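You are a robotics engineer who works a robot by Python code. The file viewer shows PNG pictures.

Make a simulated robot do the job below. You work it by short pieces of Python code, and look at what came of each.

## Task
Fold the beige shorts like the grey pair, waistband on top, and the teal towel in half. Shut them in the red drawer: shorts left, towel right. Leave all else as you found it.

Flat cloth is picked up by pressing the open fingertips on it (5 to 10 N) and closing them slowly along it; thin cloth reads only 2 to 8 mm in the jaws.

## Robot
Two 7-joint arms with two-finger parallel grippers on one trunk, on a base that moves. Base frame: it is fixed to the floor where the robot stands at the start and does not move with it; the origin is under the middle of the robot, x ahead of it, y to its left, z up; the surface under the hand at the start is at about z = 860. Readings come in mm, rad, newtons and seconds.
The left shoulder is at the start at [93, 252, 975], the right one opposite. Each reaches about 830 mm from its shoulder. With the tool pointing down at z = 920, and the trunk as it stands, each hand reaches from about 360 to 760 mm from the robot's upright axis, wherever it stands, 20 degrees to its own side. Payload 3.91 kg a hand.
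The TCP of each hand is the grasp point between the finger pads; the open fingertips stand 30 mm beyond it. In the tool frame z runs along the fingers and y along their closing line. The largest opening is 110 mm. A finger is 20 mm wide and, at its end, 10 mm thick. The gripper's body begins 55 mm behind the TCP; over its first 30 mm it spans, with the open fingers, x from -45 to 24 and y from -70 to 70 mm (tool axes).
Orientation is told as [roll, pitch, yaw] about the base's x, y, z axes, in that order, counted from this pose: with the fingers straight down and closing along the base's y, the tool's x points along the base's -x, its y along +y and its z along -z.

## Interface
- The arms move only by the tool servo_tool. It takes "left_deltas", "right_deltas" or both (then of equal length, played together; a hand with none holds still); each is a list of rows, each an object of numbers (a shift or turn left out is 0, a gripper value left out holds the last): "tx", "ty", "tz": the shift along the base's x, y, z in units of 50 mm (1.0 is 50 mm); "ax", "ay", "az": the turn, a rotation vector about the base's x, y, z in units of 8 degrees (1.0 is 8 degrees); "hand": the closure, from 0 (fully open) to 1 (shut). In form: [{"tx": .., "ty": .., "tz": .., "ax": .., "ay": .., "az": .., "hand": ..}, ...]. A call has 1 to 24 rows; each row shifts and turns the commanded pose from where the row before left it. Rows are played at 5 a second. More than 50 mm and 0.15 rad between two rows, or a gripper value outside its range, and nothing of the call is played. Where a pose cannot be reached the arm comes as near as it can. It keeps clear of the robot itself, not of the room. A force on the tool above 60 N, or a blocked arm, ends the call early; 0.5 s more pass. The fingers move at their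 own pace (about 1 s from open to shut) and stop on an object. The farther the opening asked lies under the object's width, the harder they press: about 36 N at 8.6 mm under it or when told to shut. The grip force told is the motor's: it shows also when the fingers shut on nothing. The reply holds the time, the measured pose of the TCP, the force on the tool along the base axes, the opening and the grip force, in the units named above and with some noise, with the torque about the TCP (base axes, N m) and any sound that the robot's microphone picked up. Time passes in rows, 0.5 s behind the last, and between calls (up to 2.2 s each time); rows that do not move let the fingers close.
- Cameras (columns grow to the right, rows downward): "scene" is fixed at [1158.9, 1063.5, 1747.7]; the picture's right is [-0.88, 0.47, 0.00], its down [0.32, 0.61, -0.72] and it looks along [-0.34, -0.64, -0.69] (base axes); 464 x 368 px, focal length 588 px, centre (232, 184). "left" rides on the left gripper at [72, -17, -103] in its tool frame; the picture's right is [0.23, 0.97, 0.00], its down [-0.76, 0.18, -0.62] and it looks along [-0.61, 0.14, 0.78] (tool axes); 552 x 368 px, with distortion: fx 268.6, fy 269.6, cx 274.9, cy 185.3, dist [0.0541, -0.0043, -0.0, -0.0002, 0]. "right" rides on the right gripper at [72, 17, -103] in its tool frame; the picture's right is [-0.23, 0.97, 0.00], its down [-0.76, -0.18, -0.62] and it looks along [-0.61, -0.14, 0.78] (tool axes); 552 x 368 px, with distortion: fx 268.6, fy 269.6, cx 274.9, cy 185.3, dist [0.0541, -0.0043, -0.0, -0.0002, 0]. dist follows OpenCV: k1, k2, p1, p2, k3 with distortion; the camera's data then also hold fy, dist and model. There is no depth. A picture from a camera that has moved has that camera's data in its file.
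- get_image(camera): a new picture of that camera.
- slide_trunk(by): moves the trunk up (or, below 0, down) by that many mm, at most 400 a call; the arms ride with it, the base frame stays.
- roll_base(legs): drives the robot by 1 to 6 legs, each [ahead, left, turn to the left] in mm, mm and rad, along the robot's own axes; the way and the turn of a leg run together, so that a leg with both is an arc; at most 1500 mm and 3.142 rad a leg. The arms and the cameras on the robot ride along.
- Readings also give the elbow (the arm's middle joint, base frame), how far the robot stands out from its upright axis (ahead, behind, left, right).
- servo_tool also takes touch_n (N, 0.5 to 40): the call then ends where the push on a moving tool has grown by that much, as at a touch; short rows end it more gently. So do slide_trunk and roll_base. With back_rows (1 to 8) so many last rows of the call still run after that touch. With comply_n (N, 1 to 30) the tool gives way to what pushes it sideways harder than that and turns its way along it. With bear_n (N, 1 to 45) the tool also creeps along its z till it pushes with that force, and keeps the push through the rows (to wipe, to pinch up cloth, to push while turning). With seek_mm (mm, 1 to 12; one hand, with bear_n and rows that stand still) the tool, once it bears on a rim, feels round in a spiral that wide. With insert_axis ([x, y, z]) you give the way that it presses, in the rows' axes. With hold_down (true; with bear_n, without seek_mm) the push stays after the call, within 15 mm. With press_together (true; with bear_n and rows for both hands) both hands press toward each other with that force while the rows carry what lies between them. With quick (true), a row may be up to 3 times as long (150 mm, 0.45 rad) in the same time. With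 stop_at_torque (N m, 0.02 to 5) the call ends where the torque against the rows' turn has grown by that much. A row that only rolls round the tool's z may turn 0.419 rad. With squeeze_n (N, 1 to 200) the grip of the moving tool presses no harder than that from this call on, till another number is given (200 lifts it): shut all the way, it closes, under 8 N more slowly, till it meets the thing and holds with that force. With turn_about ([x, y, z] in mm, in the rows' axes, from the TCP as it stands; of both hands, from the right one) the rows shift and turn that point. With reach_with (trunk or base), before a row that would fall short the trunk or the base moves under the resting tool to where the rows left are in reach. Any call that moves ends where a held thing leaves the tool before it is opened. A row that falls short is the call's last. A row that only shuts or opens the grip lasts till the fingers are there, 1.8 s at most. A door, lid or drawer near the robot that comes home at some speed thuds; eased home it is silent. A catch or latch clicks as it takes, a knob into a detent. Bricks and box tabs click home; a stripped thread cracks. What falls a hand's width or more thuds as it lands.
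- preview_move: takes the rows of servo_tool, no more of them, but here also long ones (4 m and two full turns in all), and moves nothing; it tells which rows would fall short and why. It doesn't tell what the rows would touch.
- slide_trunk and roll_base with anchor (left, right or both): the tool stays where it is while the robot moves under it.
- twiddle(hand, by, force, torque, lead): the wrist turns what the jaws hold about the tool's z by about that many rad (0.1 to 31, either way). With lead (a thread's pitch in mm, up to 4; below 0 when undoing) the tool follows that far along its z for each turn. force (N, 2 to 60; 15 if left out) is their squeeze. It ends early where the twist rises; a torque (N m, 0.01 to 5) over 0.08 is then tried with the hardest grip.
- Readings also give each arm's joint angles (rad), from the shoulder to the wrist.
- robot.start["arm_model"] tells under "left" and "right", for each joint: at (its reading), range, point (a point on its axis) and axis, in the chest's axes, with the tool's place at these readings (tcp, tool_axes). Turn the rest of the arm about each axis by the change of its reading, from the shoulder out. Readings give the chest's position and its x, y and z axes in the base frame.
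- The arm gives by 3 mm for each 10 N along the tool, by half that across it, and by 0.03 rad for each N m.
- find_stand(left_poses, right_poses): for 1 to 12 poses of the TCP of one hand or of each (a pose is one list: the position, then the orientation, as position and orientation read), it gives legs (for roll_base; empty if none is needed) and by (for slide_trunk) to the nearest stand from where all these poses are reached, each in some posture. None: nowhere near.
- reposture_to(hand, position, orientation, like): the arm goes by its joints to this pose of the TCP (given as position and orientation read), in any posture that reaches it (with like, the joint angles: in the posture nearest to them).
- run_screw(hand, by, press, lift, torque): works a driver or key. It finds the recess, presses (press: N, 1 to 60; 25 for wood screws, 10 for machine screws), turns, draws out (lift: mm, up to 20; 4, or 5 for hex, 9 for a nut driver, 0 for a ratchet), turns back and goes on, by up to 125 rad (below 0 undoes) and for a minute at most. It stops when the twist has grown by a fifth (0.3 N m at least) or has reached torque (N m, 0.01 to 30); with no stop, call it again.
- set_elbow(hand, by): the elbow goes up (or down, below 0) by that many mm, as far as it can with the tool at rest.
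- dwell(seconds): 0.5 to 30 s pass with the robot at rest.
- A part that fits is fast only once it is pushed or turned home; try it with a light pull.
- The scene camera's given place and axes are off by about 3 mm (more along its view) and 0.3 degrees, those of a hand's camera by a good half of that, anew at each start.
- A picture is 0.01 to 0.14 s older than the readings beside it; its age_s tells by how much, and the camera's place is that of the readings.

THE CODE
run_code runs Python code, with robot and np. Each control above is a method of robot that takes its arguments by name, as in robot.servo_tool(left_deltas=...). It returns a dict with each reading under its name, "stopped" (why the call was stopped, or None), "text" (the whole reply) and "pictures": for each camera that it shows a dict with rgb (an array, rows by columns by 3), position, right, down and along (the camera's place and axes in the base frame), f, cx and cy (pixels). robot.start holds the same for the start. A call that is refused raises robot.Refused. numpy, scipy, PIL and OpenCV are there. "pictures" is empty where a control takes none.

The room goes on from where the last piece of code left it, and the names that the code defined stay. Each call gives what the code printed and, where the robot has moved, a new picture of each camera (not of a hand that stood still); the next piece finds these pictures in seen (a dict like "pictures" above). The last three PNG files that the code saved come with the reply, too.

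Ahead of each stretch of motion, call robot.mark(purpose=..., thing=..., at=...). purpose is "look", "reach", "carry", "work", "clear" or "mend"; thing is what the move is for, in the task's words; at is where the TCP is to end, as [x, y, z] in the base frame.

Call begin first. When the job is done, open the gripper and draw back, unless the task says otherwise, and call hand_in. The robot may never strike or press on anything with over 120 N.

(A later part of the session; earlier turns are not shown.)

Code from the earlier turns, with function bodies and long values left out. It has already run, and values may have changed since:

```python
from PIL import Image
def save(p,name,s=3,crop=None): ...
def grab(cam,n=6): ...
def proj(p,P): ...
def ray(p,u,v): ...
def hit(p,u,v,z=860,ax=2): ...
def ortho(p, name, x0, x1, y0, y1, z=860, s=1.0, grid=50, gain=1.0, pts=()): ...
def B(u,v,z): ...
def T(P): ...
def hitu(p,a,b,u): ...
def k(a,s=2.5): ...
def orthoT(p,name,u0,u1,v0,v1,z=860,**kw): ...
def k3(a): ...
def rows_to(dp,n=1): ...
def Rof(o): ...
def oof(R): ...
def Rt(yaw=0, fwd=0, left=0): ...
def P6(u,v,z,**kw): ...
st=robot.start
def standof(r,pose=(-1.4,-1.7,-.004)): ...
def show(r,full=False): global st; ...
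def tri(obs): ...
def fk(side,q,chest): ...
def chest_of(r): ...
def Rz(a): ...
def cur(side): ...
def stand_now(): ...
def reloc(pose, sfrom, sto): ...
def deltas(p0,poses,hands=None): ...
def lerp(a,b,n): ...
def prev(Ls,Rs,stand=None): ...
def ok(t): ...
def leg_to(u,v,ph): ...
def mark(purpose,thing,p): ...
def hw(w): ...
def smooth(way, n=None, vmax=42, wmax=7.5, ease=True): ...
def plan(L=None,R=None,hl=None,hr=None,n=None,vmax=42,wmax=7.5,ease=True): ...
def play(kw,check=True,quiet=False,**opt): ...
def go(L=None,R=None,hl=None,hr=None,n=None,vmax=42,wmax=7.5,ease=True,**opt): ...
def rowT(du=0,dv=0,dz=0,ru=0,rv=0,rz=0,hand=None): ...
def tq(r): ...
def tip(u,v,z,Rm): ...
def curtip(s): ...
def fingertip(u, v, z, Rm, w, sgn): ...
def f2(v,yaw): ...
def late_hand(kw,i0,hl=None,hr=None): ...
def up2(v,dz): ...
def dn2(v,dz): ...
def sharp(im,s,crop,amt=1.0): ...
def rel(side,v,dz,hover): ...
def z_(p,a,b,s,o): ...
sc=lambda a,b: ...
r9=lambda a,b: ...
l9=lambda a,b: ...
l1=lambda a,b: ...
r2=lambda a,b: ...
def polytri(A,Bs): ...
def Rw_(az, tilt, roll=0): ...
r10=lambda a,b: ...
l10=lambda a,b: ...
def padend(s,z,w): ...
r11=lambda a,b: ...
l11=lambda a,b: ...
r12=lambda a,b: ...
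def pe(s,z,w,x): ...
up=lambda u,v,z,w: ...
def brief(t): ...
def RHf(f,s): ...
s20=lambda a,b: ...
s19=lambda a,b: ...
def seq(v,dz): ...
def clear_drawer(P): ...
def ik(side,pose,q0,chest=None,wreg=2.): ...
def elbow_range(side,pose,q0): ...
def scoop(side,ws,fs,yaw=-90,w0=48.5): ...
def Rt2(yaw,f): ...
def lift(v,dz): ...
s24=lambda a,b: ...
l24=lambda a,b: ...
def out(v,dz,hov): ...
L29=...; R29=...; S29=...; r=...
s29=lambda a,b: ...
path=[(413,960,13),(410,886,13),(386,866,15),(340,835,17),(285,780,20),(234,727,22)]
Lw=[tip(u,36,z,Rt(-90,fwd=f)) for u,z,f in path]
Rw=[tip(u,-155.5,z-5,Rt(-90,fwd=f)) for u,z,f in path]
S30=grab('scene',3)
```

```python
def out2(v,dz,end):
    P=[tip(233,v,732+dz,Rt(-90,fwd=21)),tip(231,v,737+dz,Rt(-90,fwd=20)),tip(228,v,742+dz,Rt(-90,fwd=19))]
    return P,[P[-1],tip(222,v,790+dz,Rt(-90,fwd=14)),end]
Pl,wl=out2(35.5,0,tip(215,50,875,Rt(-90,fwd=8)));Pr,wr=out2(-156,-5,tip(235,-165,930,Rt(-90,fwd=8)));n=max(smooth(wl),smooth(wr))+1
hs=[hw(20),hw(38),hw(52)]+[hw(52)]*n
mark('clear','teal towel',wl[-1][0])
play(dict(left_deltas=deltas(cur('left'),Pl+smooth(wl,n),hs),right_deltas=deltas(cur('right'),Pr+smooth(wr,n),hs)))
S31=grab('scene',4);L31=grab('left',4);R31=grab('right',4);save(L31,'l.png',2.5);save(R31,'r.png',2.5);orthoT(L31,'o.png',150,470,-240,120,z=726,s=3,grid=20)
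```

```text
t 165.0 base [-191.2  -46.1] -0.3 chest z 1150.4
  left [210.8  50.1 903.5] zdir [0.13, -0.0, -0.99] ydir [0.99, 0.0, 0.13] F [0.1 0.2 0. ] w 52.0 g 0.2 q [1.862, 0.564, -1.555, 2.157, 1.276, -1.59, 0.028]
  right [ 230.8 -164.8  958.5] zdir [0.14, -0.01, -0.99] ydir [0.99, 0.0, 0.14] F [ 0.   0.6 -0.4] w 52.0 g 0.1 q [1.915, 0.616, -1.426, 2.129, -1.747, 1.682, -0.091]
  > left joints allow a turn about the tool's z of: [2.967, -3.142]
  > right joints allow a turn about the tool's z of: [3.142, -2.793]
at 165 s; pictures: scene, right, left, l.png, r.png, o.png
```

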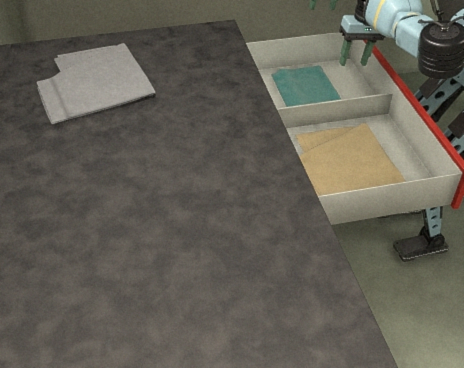

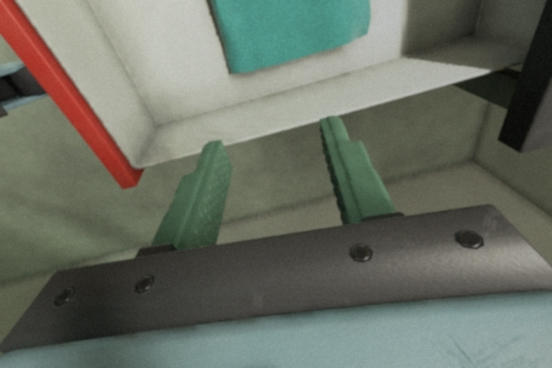

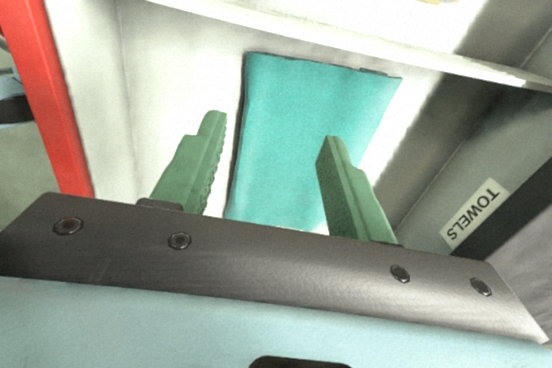

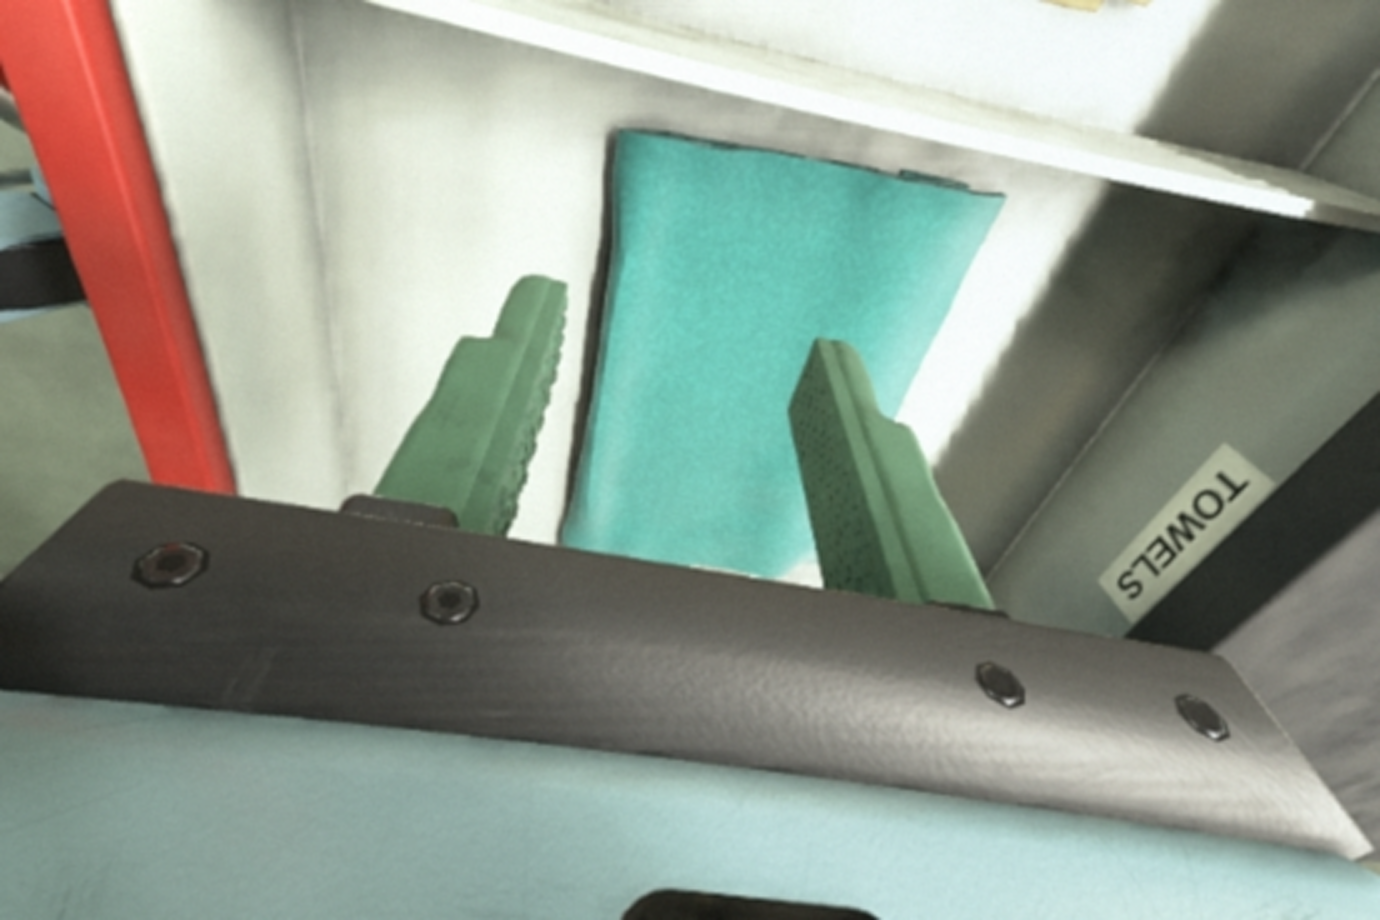

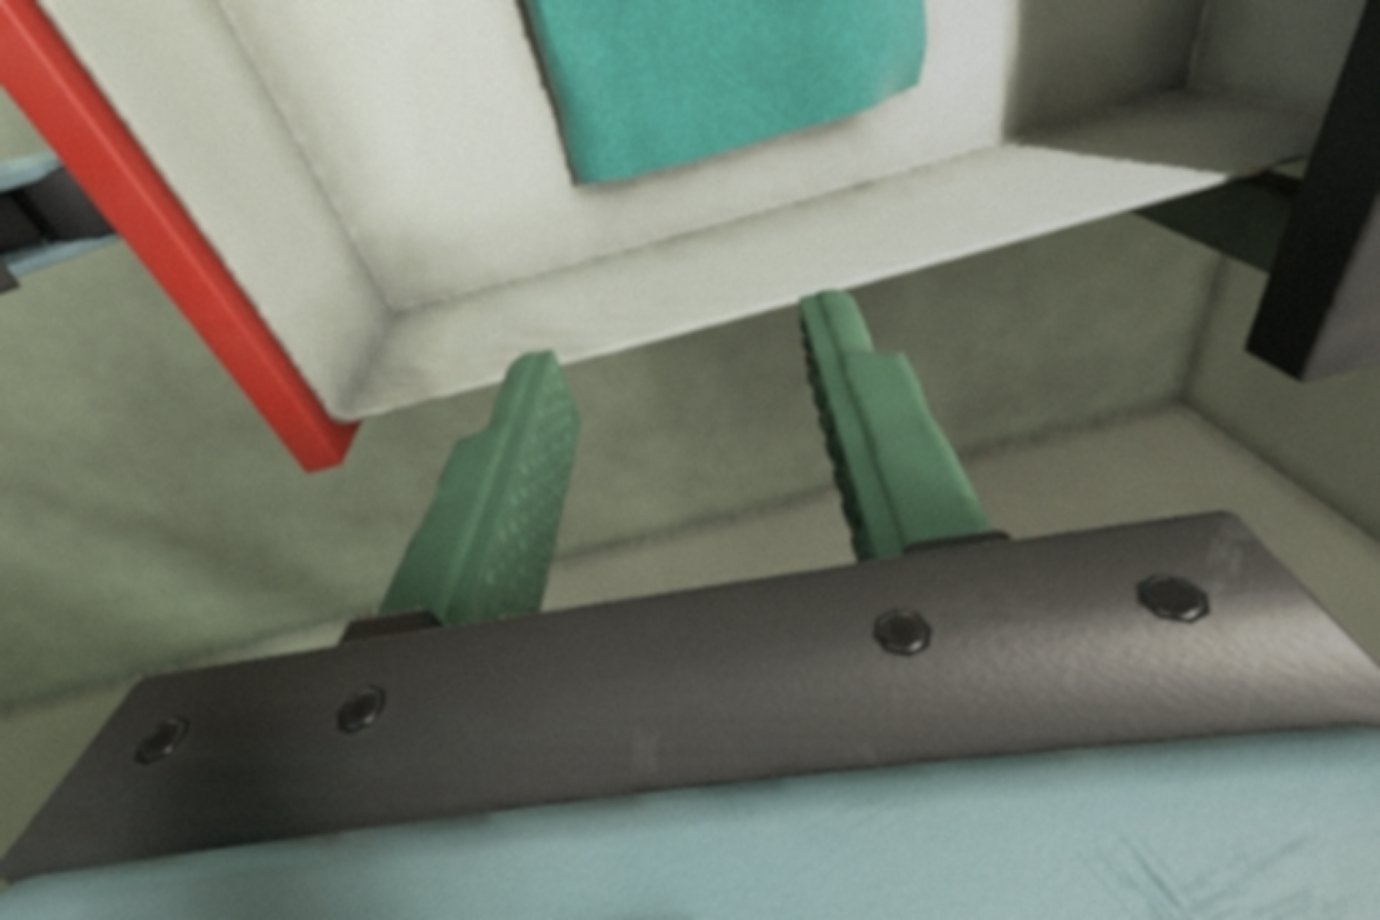

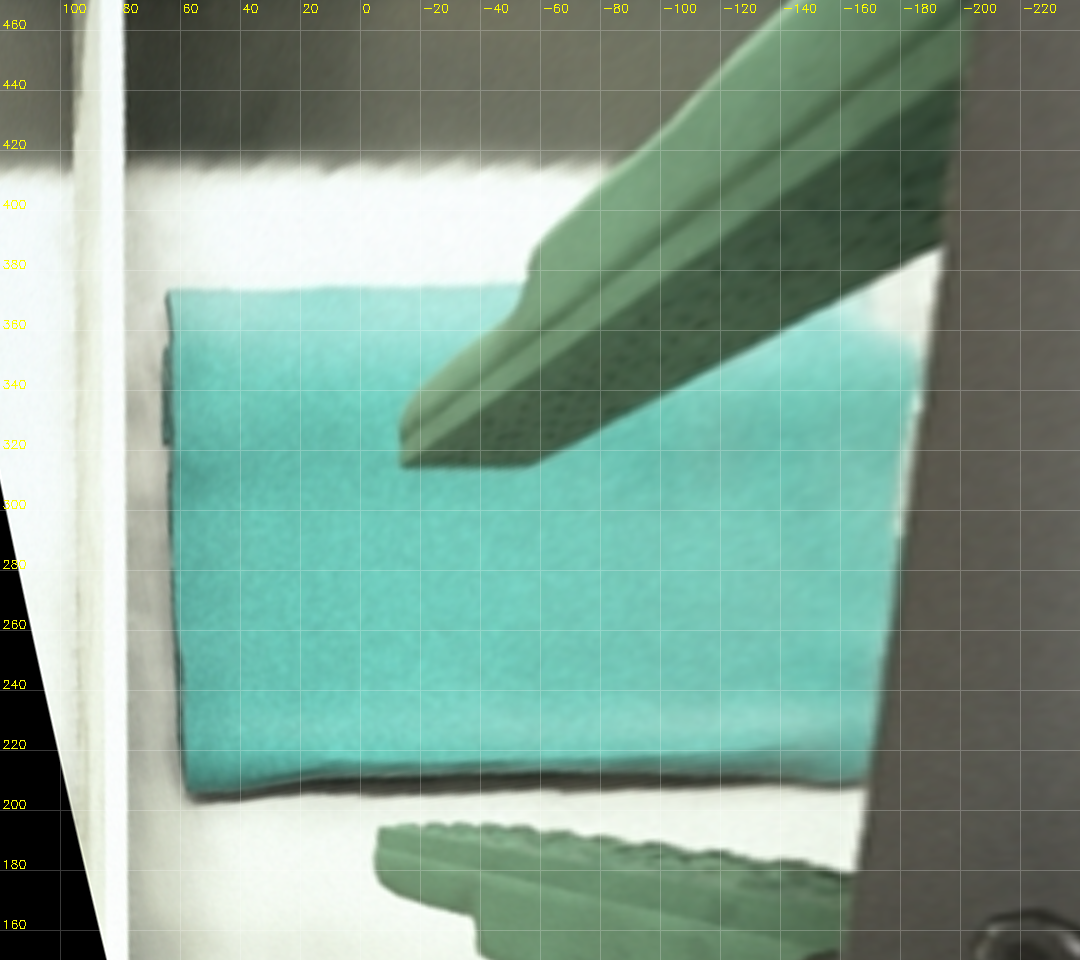

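```python
L31=grab('left',12);S31=grab('scene',16);R31=grab('right',12)
Image.fromarray(sharp(L31['rgb'],7,(235,35,420,110))).save('l.png')
Image.fromarray(sharp(S31['rgb'],12,(260,50,360,120))).save('s.png')
Image.fromarray(sharp(R31['rgb'],6,(195,0,395,90))).save('r.png')
```

```text
at 165 s; pictures: l.png, s.png, r.png
```

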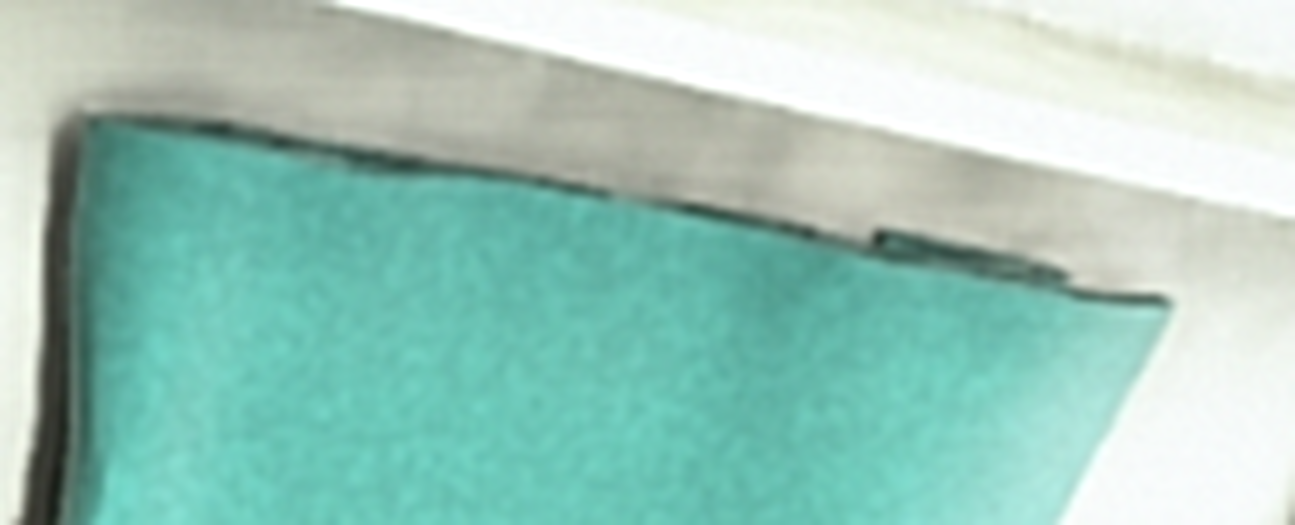

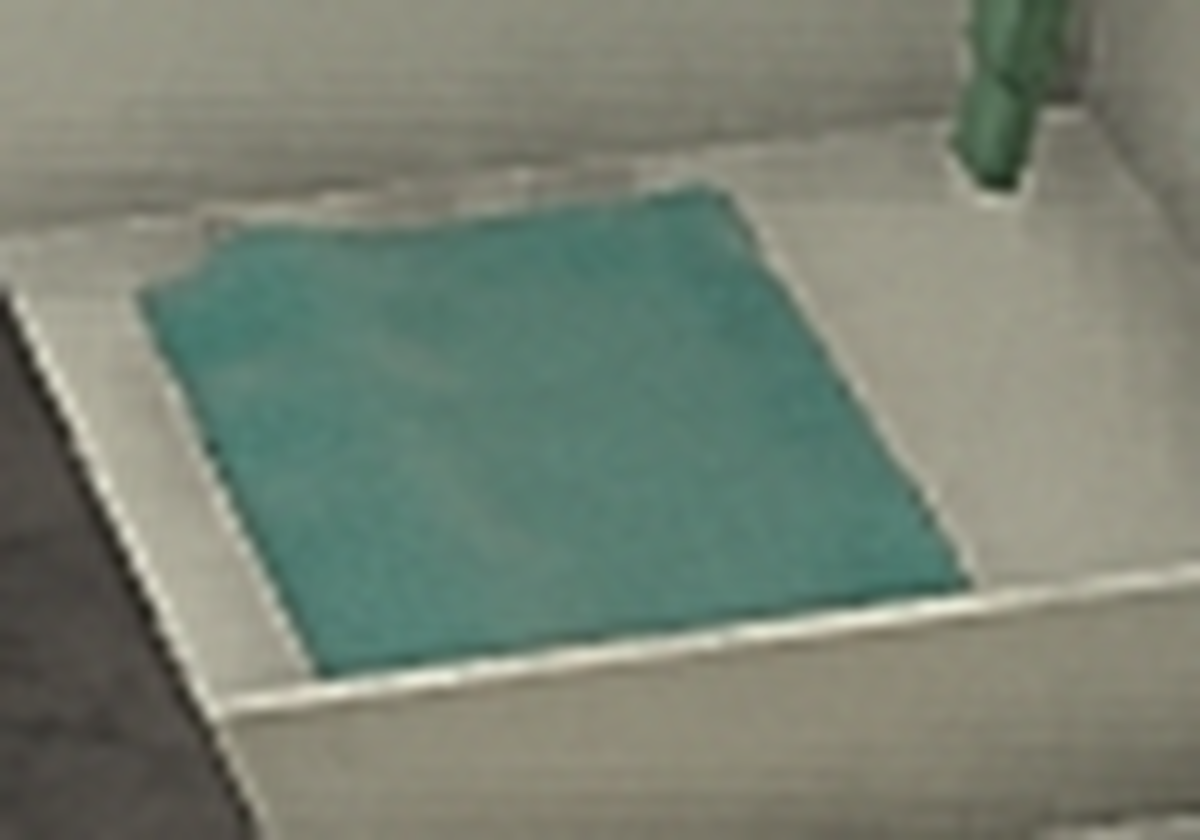

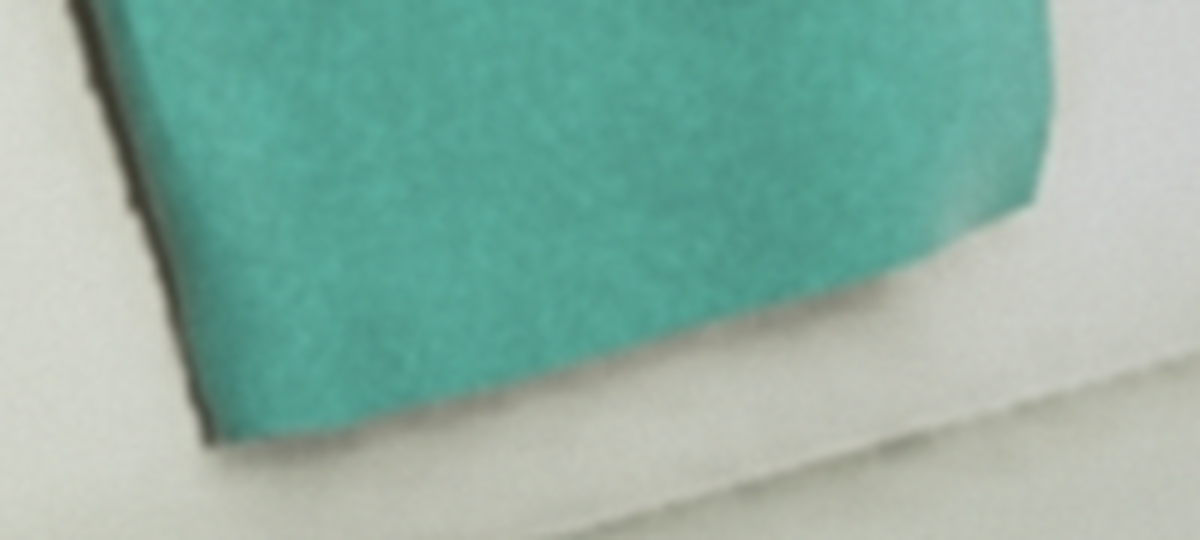

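```python
mark('mend','teal towel',(252,36,758))
RV=Rt(-90,fwd=0)
go(L=[tip(250,38,790,Rt(-90,fwd=2)),tip(252,36,733,RV)],R=[tip(252,-153,795,Rt(-90,fwd=2)),tip(254,-151,728,RV)],hl=hw(56),hr=hw(56),vmax=34,quiet=True)
r=robot.servo_tool(left_deltas=[{}]*4,right_deltas=[{}]*4,bear_n=8);show(r);tq(r);print(curtip('left'),curtip('right'))
```

```text
t 168.4 base [-191.2  -46.1] -0.3 chest z 1151.0
  left [251.6  35.6 753.7] zdir [0.01, -0.0, -1.0] ydir [1.0, -0.0, 0.01] F [-0.5  1.3  5. ] w 55.8 g 0.1 q [1.634, 0.44, -1.677, 1.723, 1.162, -1.363, -0.223]
  right [ 254.3 -151.6  748.7] zdir [0.0, 0.0, -1.0] ydir [1.0, 0.0, 0.0] F [ 0.6 -0.4  5.8] w 55.8 g 0.0 q [1.592, 0.499, -1.632, 1.733, -2.005, 1.37, -0.29]
  > left joints allow a turn about the tool's z of: [2.793, -4.014]
  > right joints allow a turn about the tool's z of: [3.84, -2.793]
torque {'left': [-0.03, -0.05, 0.0], 'right': [-0.08, 0.1, -0.02]}
[251.8  35.6 723.7] [ 254.4 -151.5  718.7]
at 168 s; pictures: scene, right, left
```

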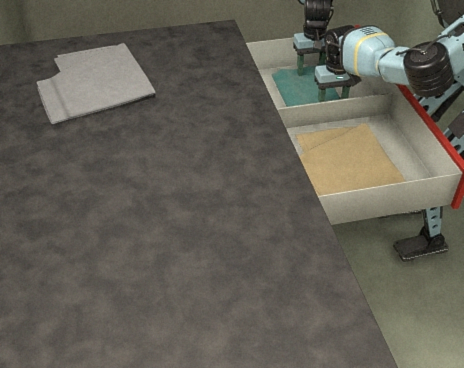

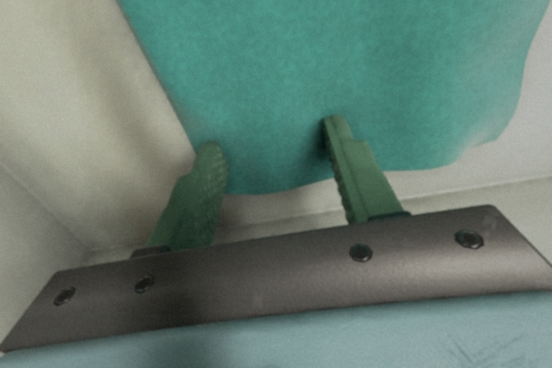

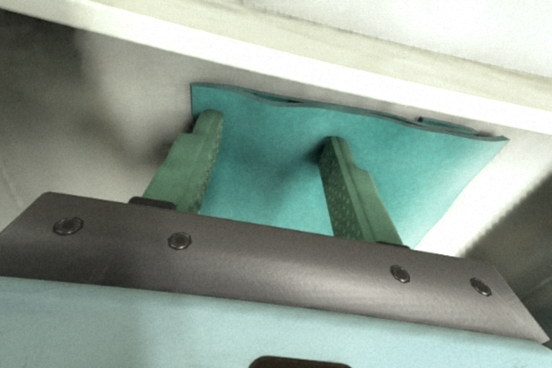

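```python
rows=[rowT(hand=hw(w)) for w in (56,49,42,35,28,21,14,0,0,0)]
r=robot.servo_tool(left_deltas=rows,right_deltas=rows,bear_n=8);show(r)
if r['left_width']>6 and r['right_width']>6:
    path=[(275,770,5),(335,835,15),(385,868,24)]
    go(L=[tip(u,35.5,z,Rt(-90,fwd=f)) for u,z,f in path],R=[tip(u+2,-151.5,z-5,Rt(-90,fwd=f)) for u,z,f in path],hl=1,hr=1,vmax=26)
L32=grab('left',2);S32=grab('scene',2);R32=grab('right',2)
save(L32,'l.png',4,(130,0,400,220));save(S32,'s.png',7,(235,10,385,130))
```

```text
t 171.5 base [-191.3  -46.1] -0.3 chest z 1151.0
  left [252.1  35.5 753. ] zdir [0.01, 0.0, -1.0] ydir [1.0, 0.0, 0.01] F [0.1 0.3 9.1] w 9.9 g 36.3 q [1.63, 0.436, -1.676, 1.716, 1.159, -1.365, -0.223]
  right [ 253.9 -151.1  748. ] zdir [0.0, 0.01, -1.0] ydir [1.0, 0.0, 0.0] F [0.2 0.7 8.6] w 10.5 g 34.4 q [1.588, 0.499, -1.63, 1.731, -2.005, 1.367, -0.293]
  > left joints allow a turn about the tool's z of: [2.793, -4.014]
  > right joints allow a turn about the tool's z of: [3.84, -2.793]
t 173.9 base [-191.2  -46.1] -0.3 chest z 1150.9
  left [372.8  36.1 892.2] zdir [0.4, -0.0, -0.92] ydir [0.92, -0.0, 0.4] F [ 0.2 -0.5 -0.2] w 9.2 g 33.9 q [1.861, 0.443, -1.578, 1.707, 1.012, -1.398, -0.251]
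  right [ 374.8 -151.8  887.3] zdir [0.4, -0.01, -0.91] ydir [0.91, 0.0, 0.4] F [0.3 1.7 0.2] w 10.2 g 32.6 q [1.815, 0.494, -1.534, 1.724, -2.164, 1.405, -0.305]
  > left joints allow a turn about the tool's z of: [2.967, -4.363]
  > right joints allow a turn about the tool's z of: [3.84, -2.967]
at 174 s; pictures: scene, right, left, l.png, s.png
```

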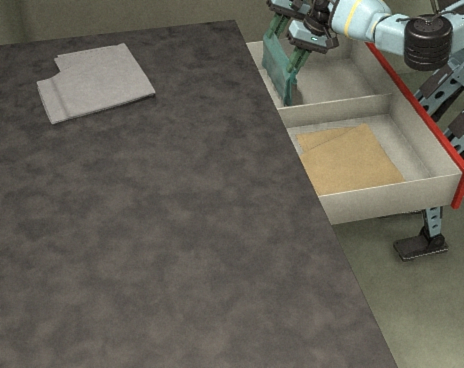

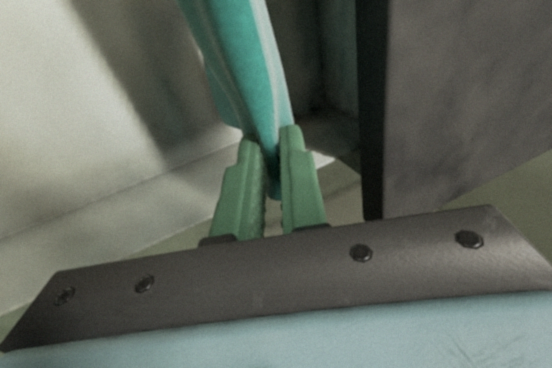

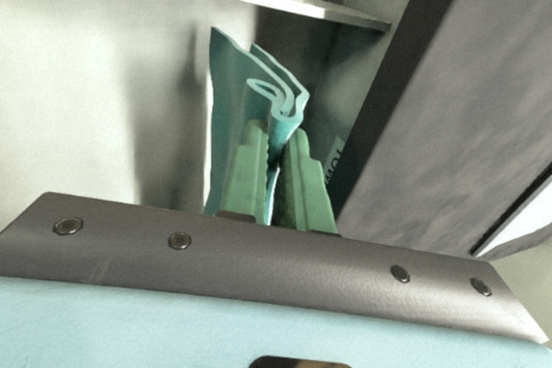

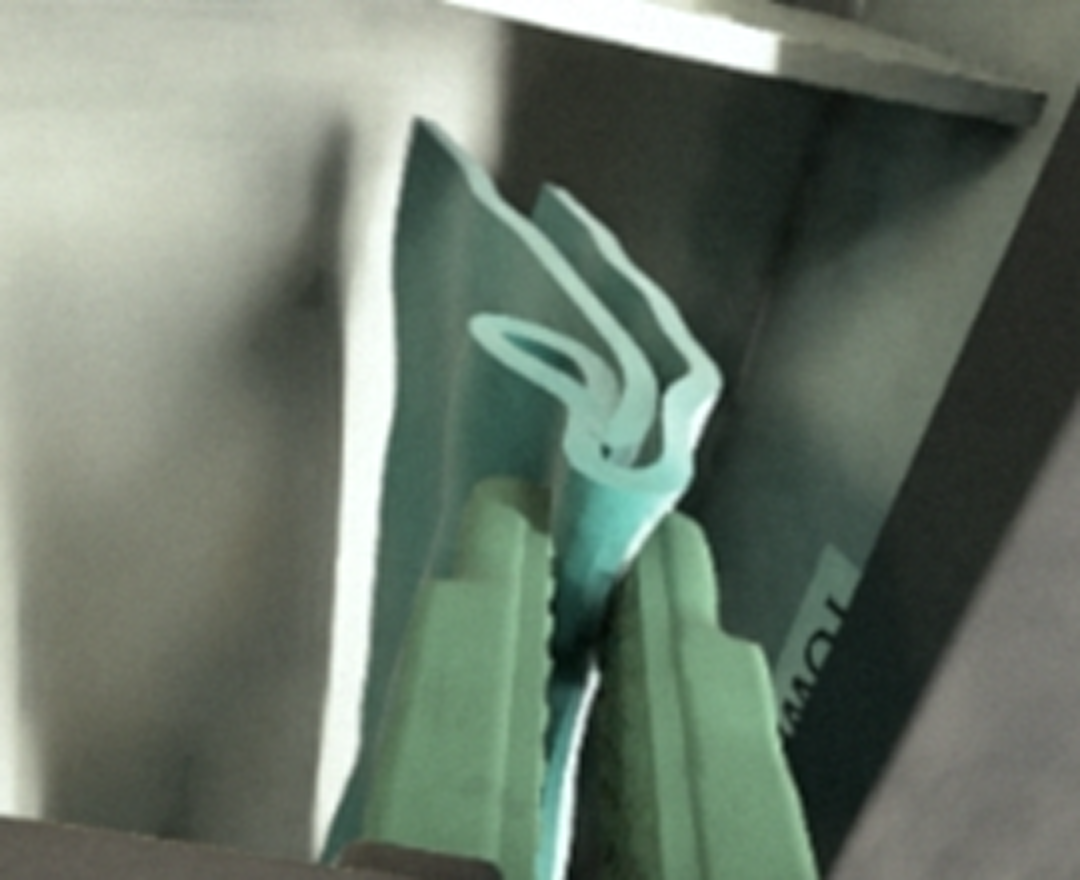

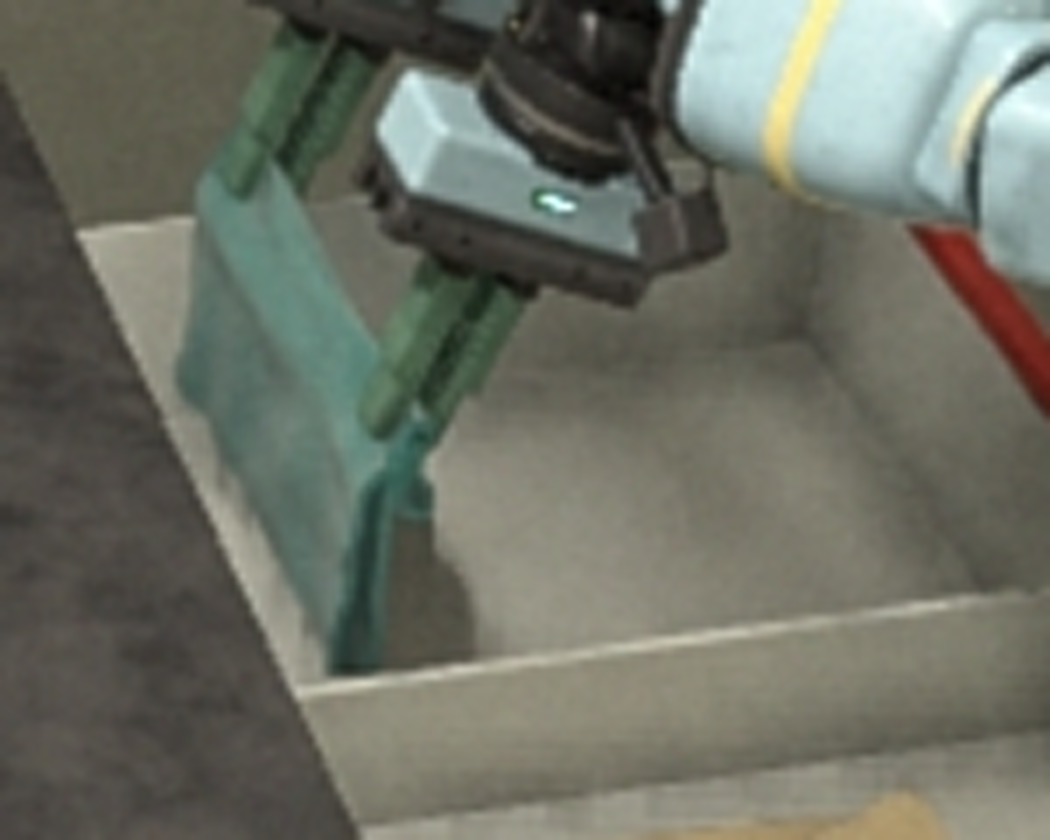

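```python
l32=lambda a,b:z_(L32,a,b,4,(130,0))
def hitv(p,a,b,v):
    d=T(ray(p,a,b));o=T(p['position']);return o+d*(v-o[1])/d[1]
for v in (60,63): print(v,[hitv(*l32(a,b),v).round() for a,b in[(418,118),(485,190),(540,240),(630,355),(548,187),(610,245),(712,375),(478,325)]])
print(curtip('left'))
```

```text
60 [array([401.,  60., 723.]), array([399.,  60., 772.]), array([400.,  60., 799.]), array([394.,  60., 847.]), array([416.,  60., 763.]), array([414.,  60., 796.]), array([405.,  60., 852.]), array([373.,  60., 841.])]
63 [array([396.,  63., 738.]), array([394.,  63., 785.]), array([394.,  63., 810.]), array([389.,  63., 855.]), array([410.,  63., 776.]), array([408.,  63., 807.]), array([399.,  63., 860.]), array([370.,  63., 849.])]
[384.7  36.  864.7]
at 174 s; pictures: none, as the robot has not moved
```

```python
path=[(383,848,25),(350,828,25),(308,806,21),(262,780,12),(228,754,2),(222,728,0)]
mark('mend','teal towel',(222,36,757))
go(L=[tip(u,34,z,Rt(-90,fwd=f)) for u,z,f in path],R=[tip(u+2,-153,z-5,Rt(-90,fwd=f)) for u,z,f in path],hl=1,hr=1,vmax=22)
L33=grab('left',3);S33=grab('scene',3)
save(L33,'l.png',4,(200,50,500,230));save(S33,'s.png',7,(235,10,385,130))
```

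```text
t 177.1 base [-191.2  -46.1] -0.4 chest z 1150.5
  left [221.3  33.8 758.8] zdir [0.0, 0.01, -1.0] ydir [1.0, 0.0, 0.0] F [-0.2 -0.1  2.3] w 8.8 g 33.8 q [1.625, 0.461, -1.684, 1.834, 1.133, -1.398, -0.129]
  right [ 223.4 -152.   753.8] zdir [-0.0, 0.0, -1.0] ydir [1.0, -0.0, -0.0] F [-0.2  1.1  3.2] w 10.2 g 33.2 q [1.578, 0.531, -1.635, 1.85, -2.03, 1.407, -0.204]
  > left joints allow a turn about the tool's z of: [2.967, -3.665]
  > right joints allow a turn about the tool's z of: [3.84, -2.967]
at 177 s; pictures: scene, right, left, l.png, s.png
```

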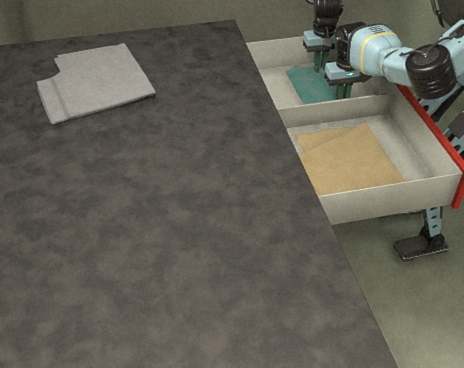

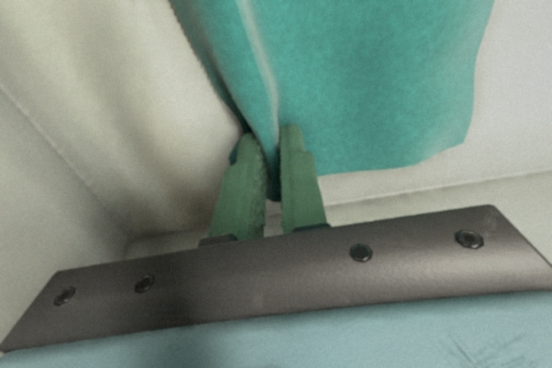

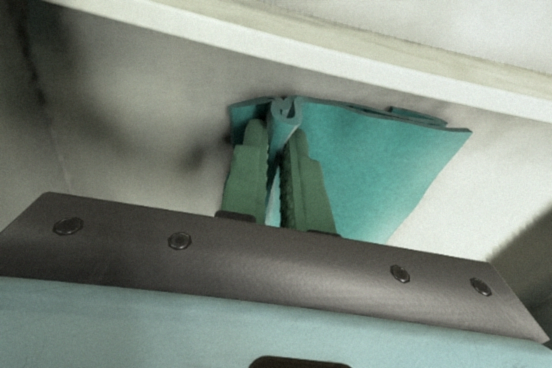

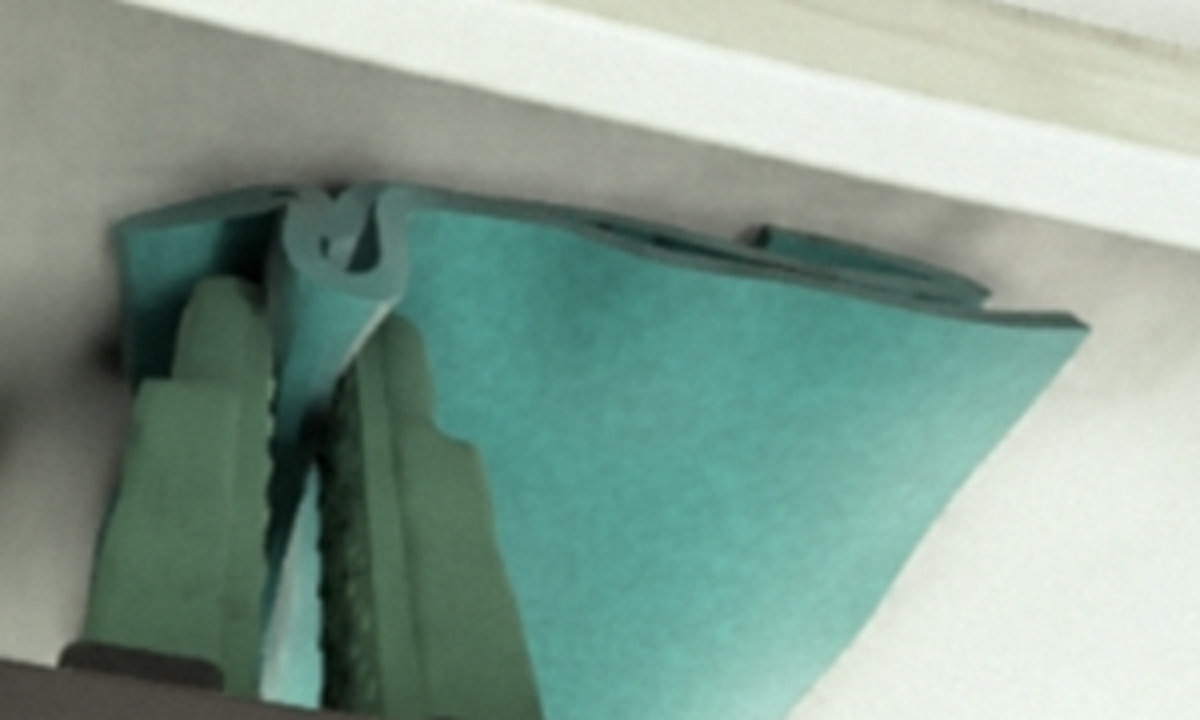

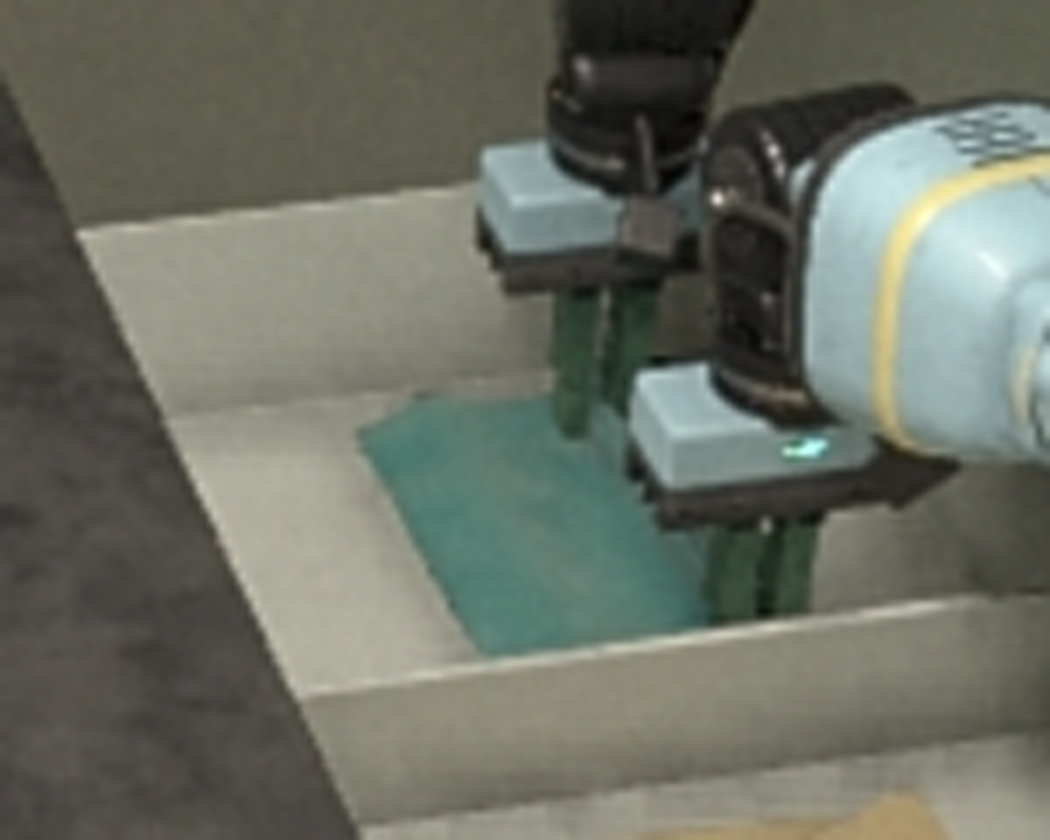

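```python
orthoT(L33,'l.png',170,360,0,100,z=722,s=5,grid=10)
path=[(240,770,2),(290,850,10),(330,935,14)]
mark('mend','teal towel',(323,34,964))
go(L=[tip(u,34,z,Rt(-90,fwd=f)) for u,z,f in path],R=[tip(u+2,-153,z-5,Rt(-90,fwd=f)) for u,z,f in path],hl=1,hr=1,vmax=30)
```

```text
t 179.6 base [-191.2  -46.1] -0.3 chest z 1150.3
  left [323.1  33.9 962.9] zdir [0.24, -0.0, -0.97] ydir [0.97, 0.0, 0.24] F [ 0.3 -0.6 -0.2] w 8.8 g 33.5 q [1.976, 0.463, -1.485, 1.81, 1.302, -1.583, -0.229]
  right [ 325.7 -153.3  958.3] zdir [0.24, -0.0, -0.97] ydir [0.97, -0.01, 0.24] F [0.1 1.5 0. ] w 10.2 g 32.6 q [1.925, 0.524, -1.435, 1.833, -1.873, 1.607, -0.29]
  > left joints allow a turn about the tool's z of: [2.793, -3.316]
  > right joints allow a turn about the tool's z of: [3.491, -2.793]
at 180 s; pictures: scene, right, left, l.png
```

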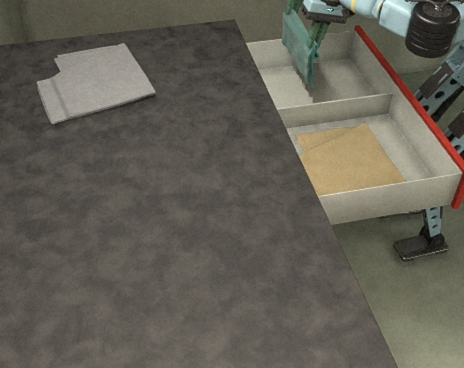

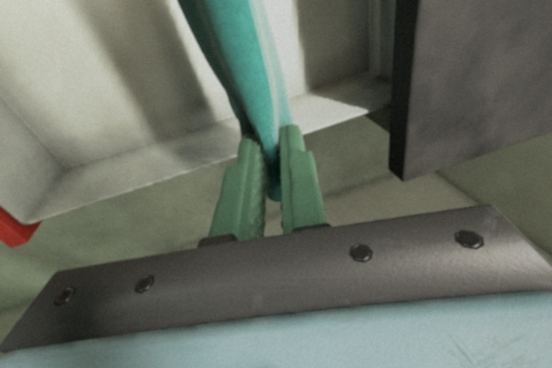

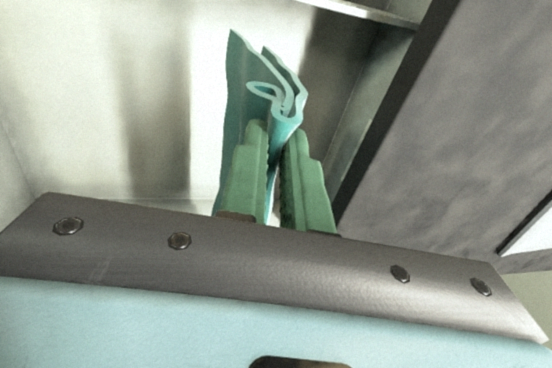

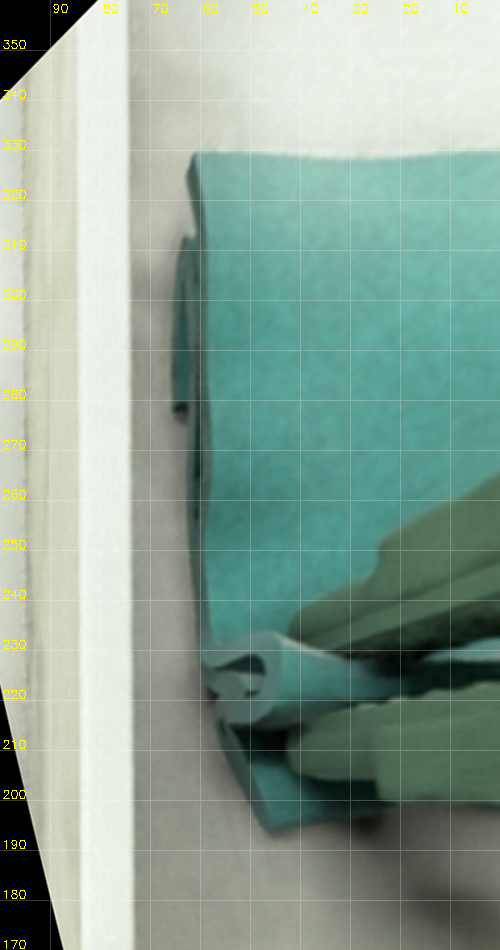

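```python
L34=grab('left',6);S34=grab('scene',12);R34=grab('right',6)
Image.fromarray(sharp(S34['rgb'],11,(270,0,350,100))).save('s.png')
Image.fromarray(sharp(L34['rgb'],5,(170,0,350,220),.5)).save('l.png')
Image.fromarray(sharp(R34['rgb'],5,(160,0,340,210),.5)).save('r.png')
```

```text
at 182 s; pictures: s.png, l.png, r.png
```

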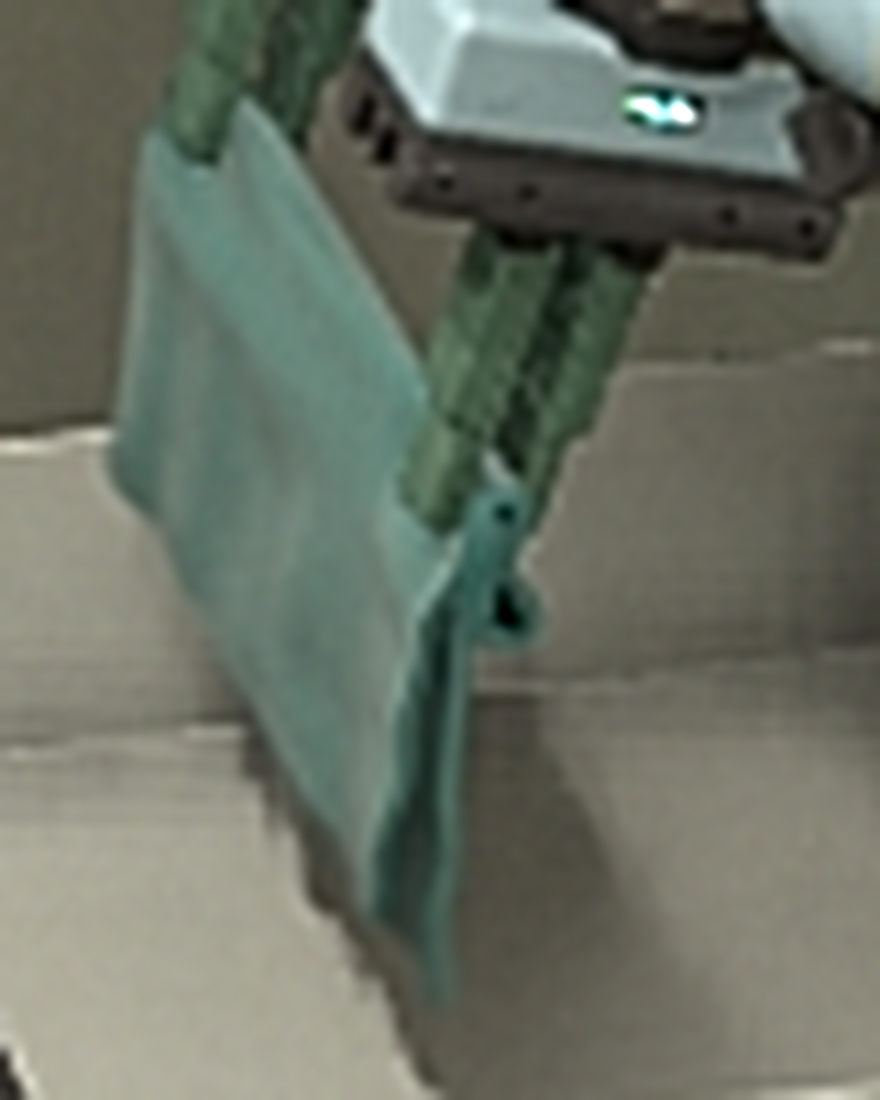

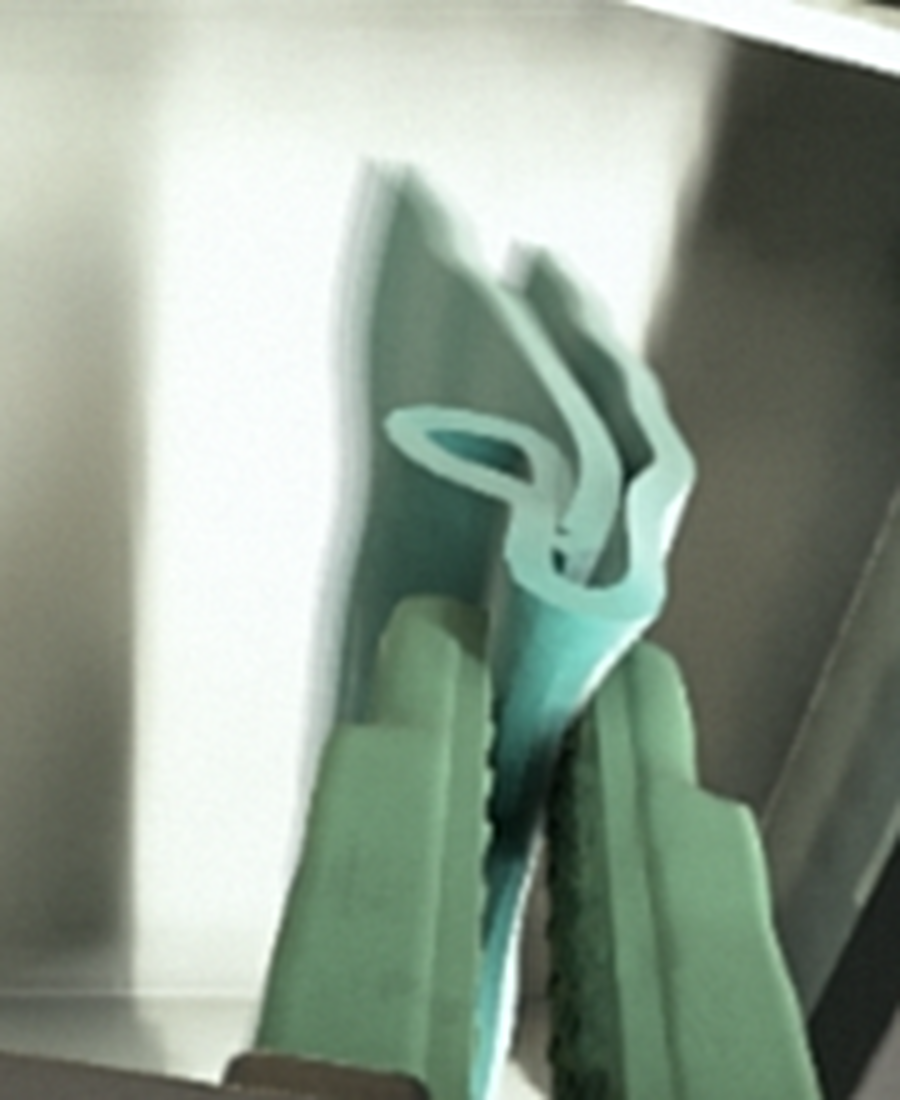

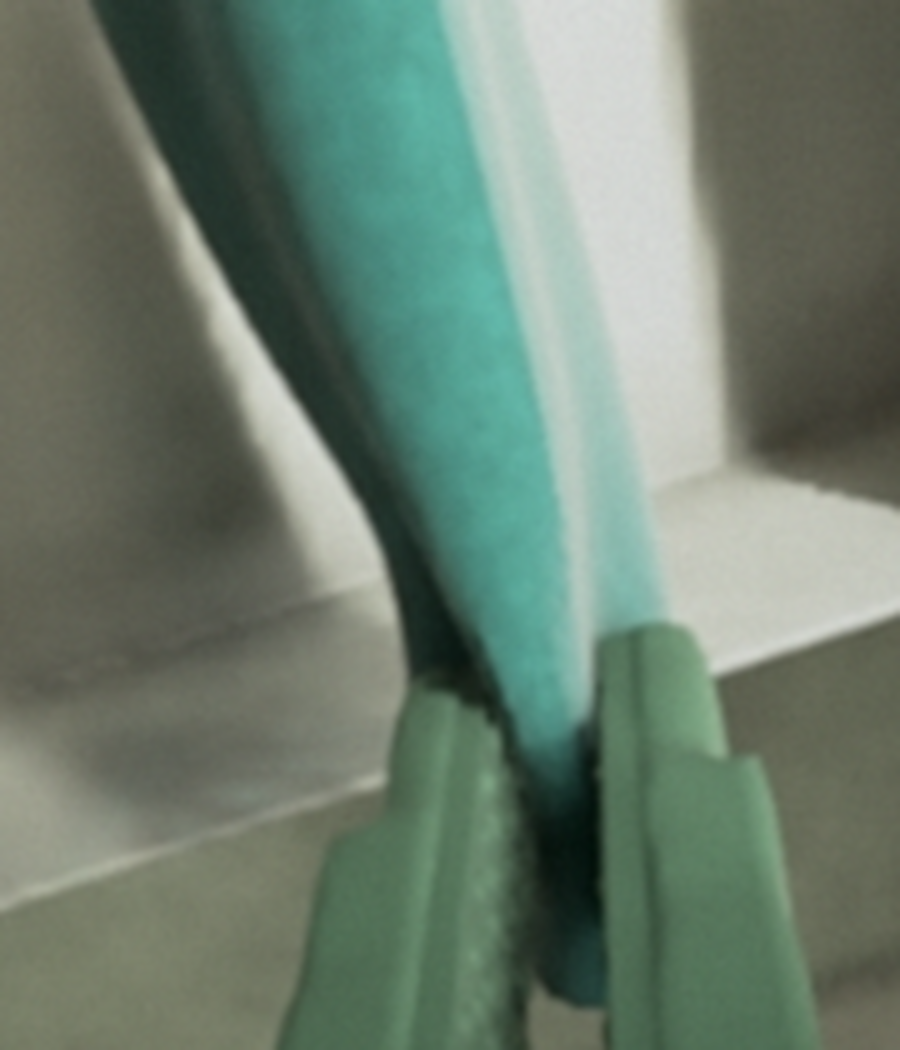

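```python
L35=grab('left',2);S35=grab('scene',6)
Image.fromarray(sharp(S35['rgb'],11,(270,0,350,100))).save('s.png')
Image.fromarray(sharp(L35['rgb'],5,(170,0,350,220),.5)).save('l.png')
s34=lambda a,b:z_(S34,a,b,11,(270,0));l34=lambda a,b:z_(L34,a,b,5,(170,0))
print('near',tri([s34(441,1000),l34(388,160)]),'far',tri([s34(375,920),l34(528,245)]),'tail',tri([s34(525,645),l34(388,425)]),curtip('left'))
print('finger check',hitv(*s34(435,535),44),curtip('left')+9.4*T(cur('left')[1][:,1]))
print('far right corner',hitv(*s34(110,470),-178),hitv(*s34(110,470),-172),'right finger',hitv(*s34(200,165),-143),curtip('right'))
```

```text
near (array([333.1,  59.5, 810.9]), [3.4, 3.4]) far (array([351.8,  56.7, 835.2]), [3.4, 3.4]) tail (array([318.5,  51.2, 905.9]), [3.3, 3.3]) [330.3  33.8 933.8]
finger check [344.9  44.  937.2] [339.5  33.8 936. ]
far right corner [ 355.5 -178.   830. ] [ 357.4 -172.   833.7] right finger [ 347.6 -143.   937.7] [ 332.9 -153.4  929.2]
at 182 s; pictures: s.png, l.png
```

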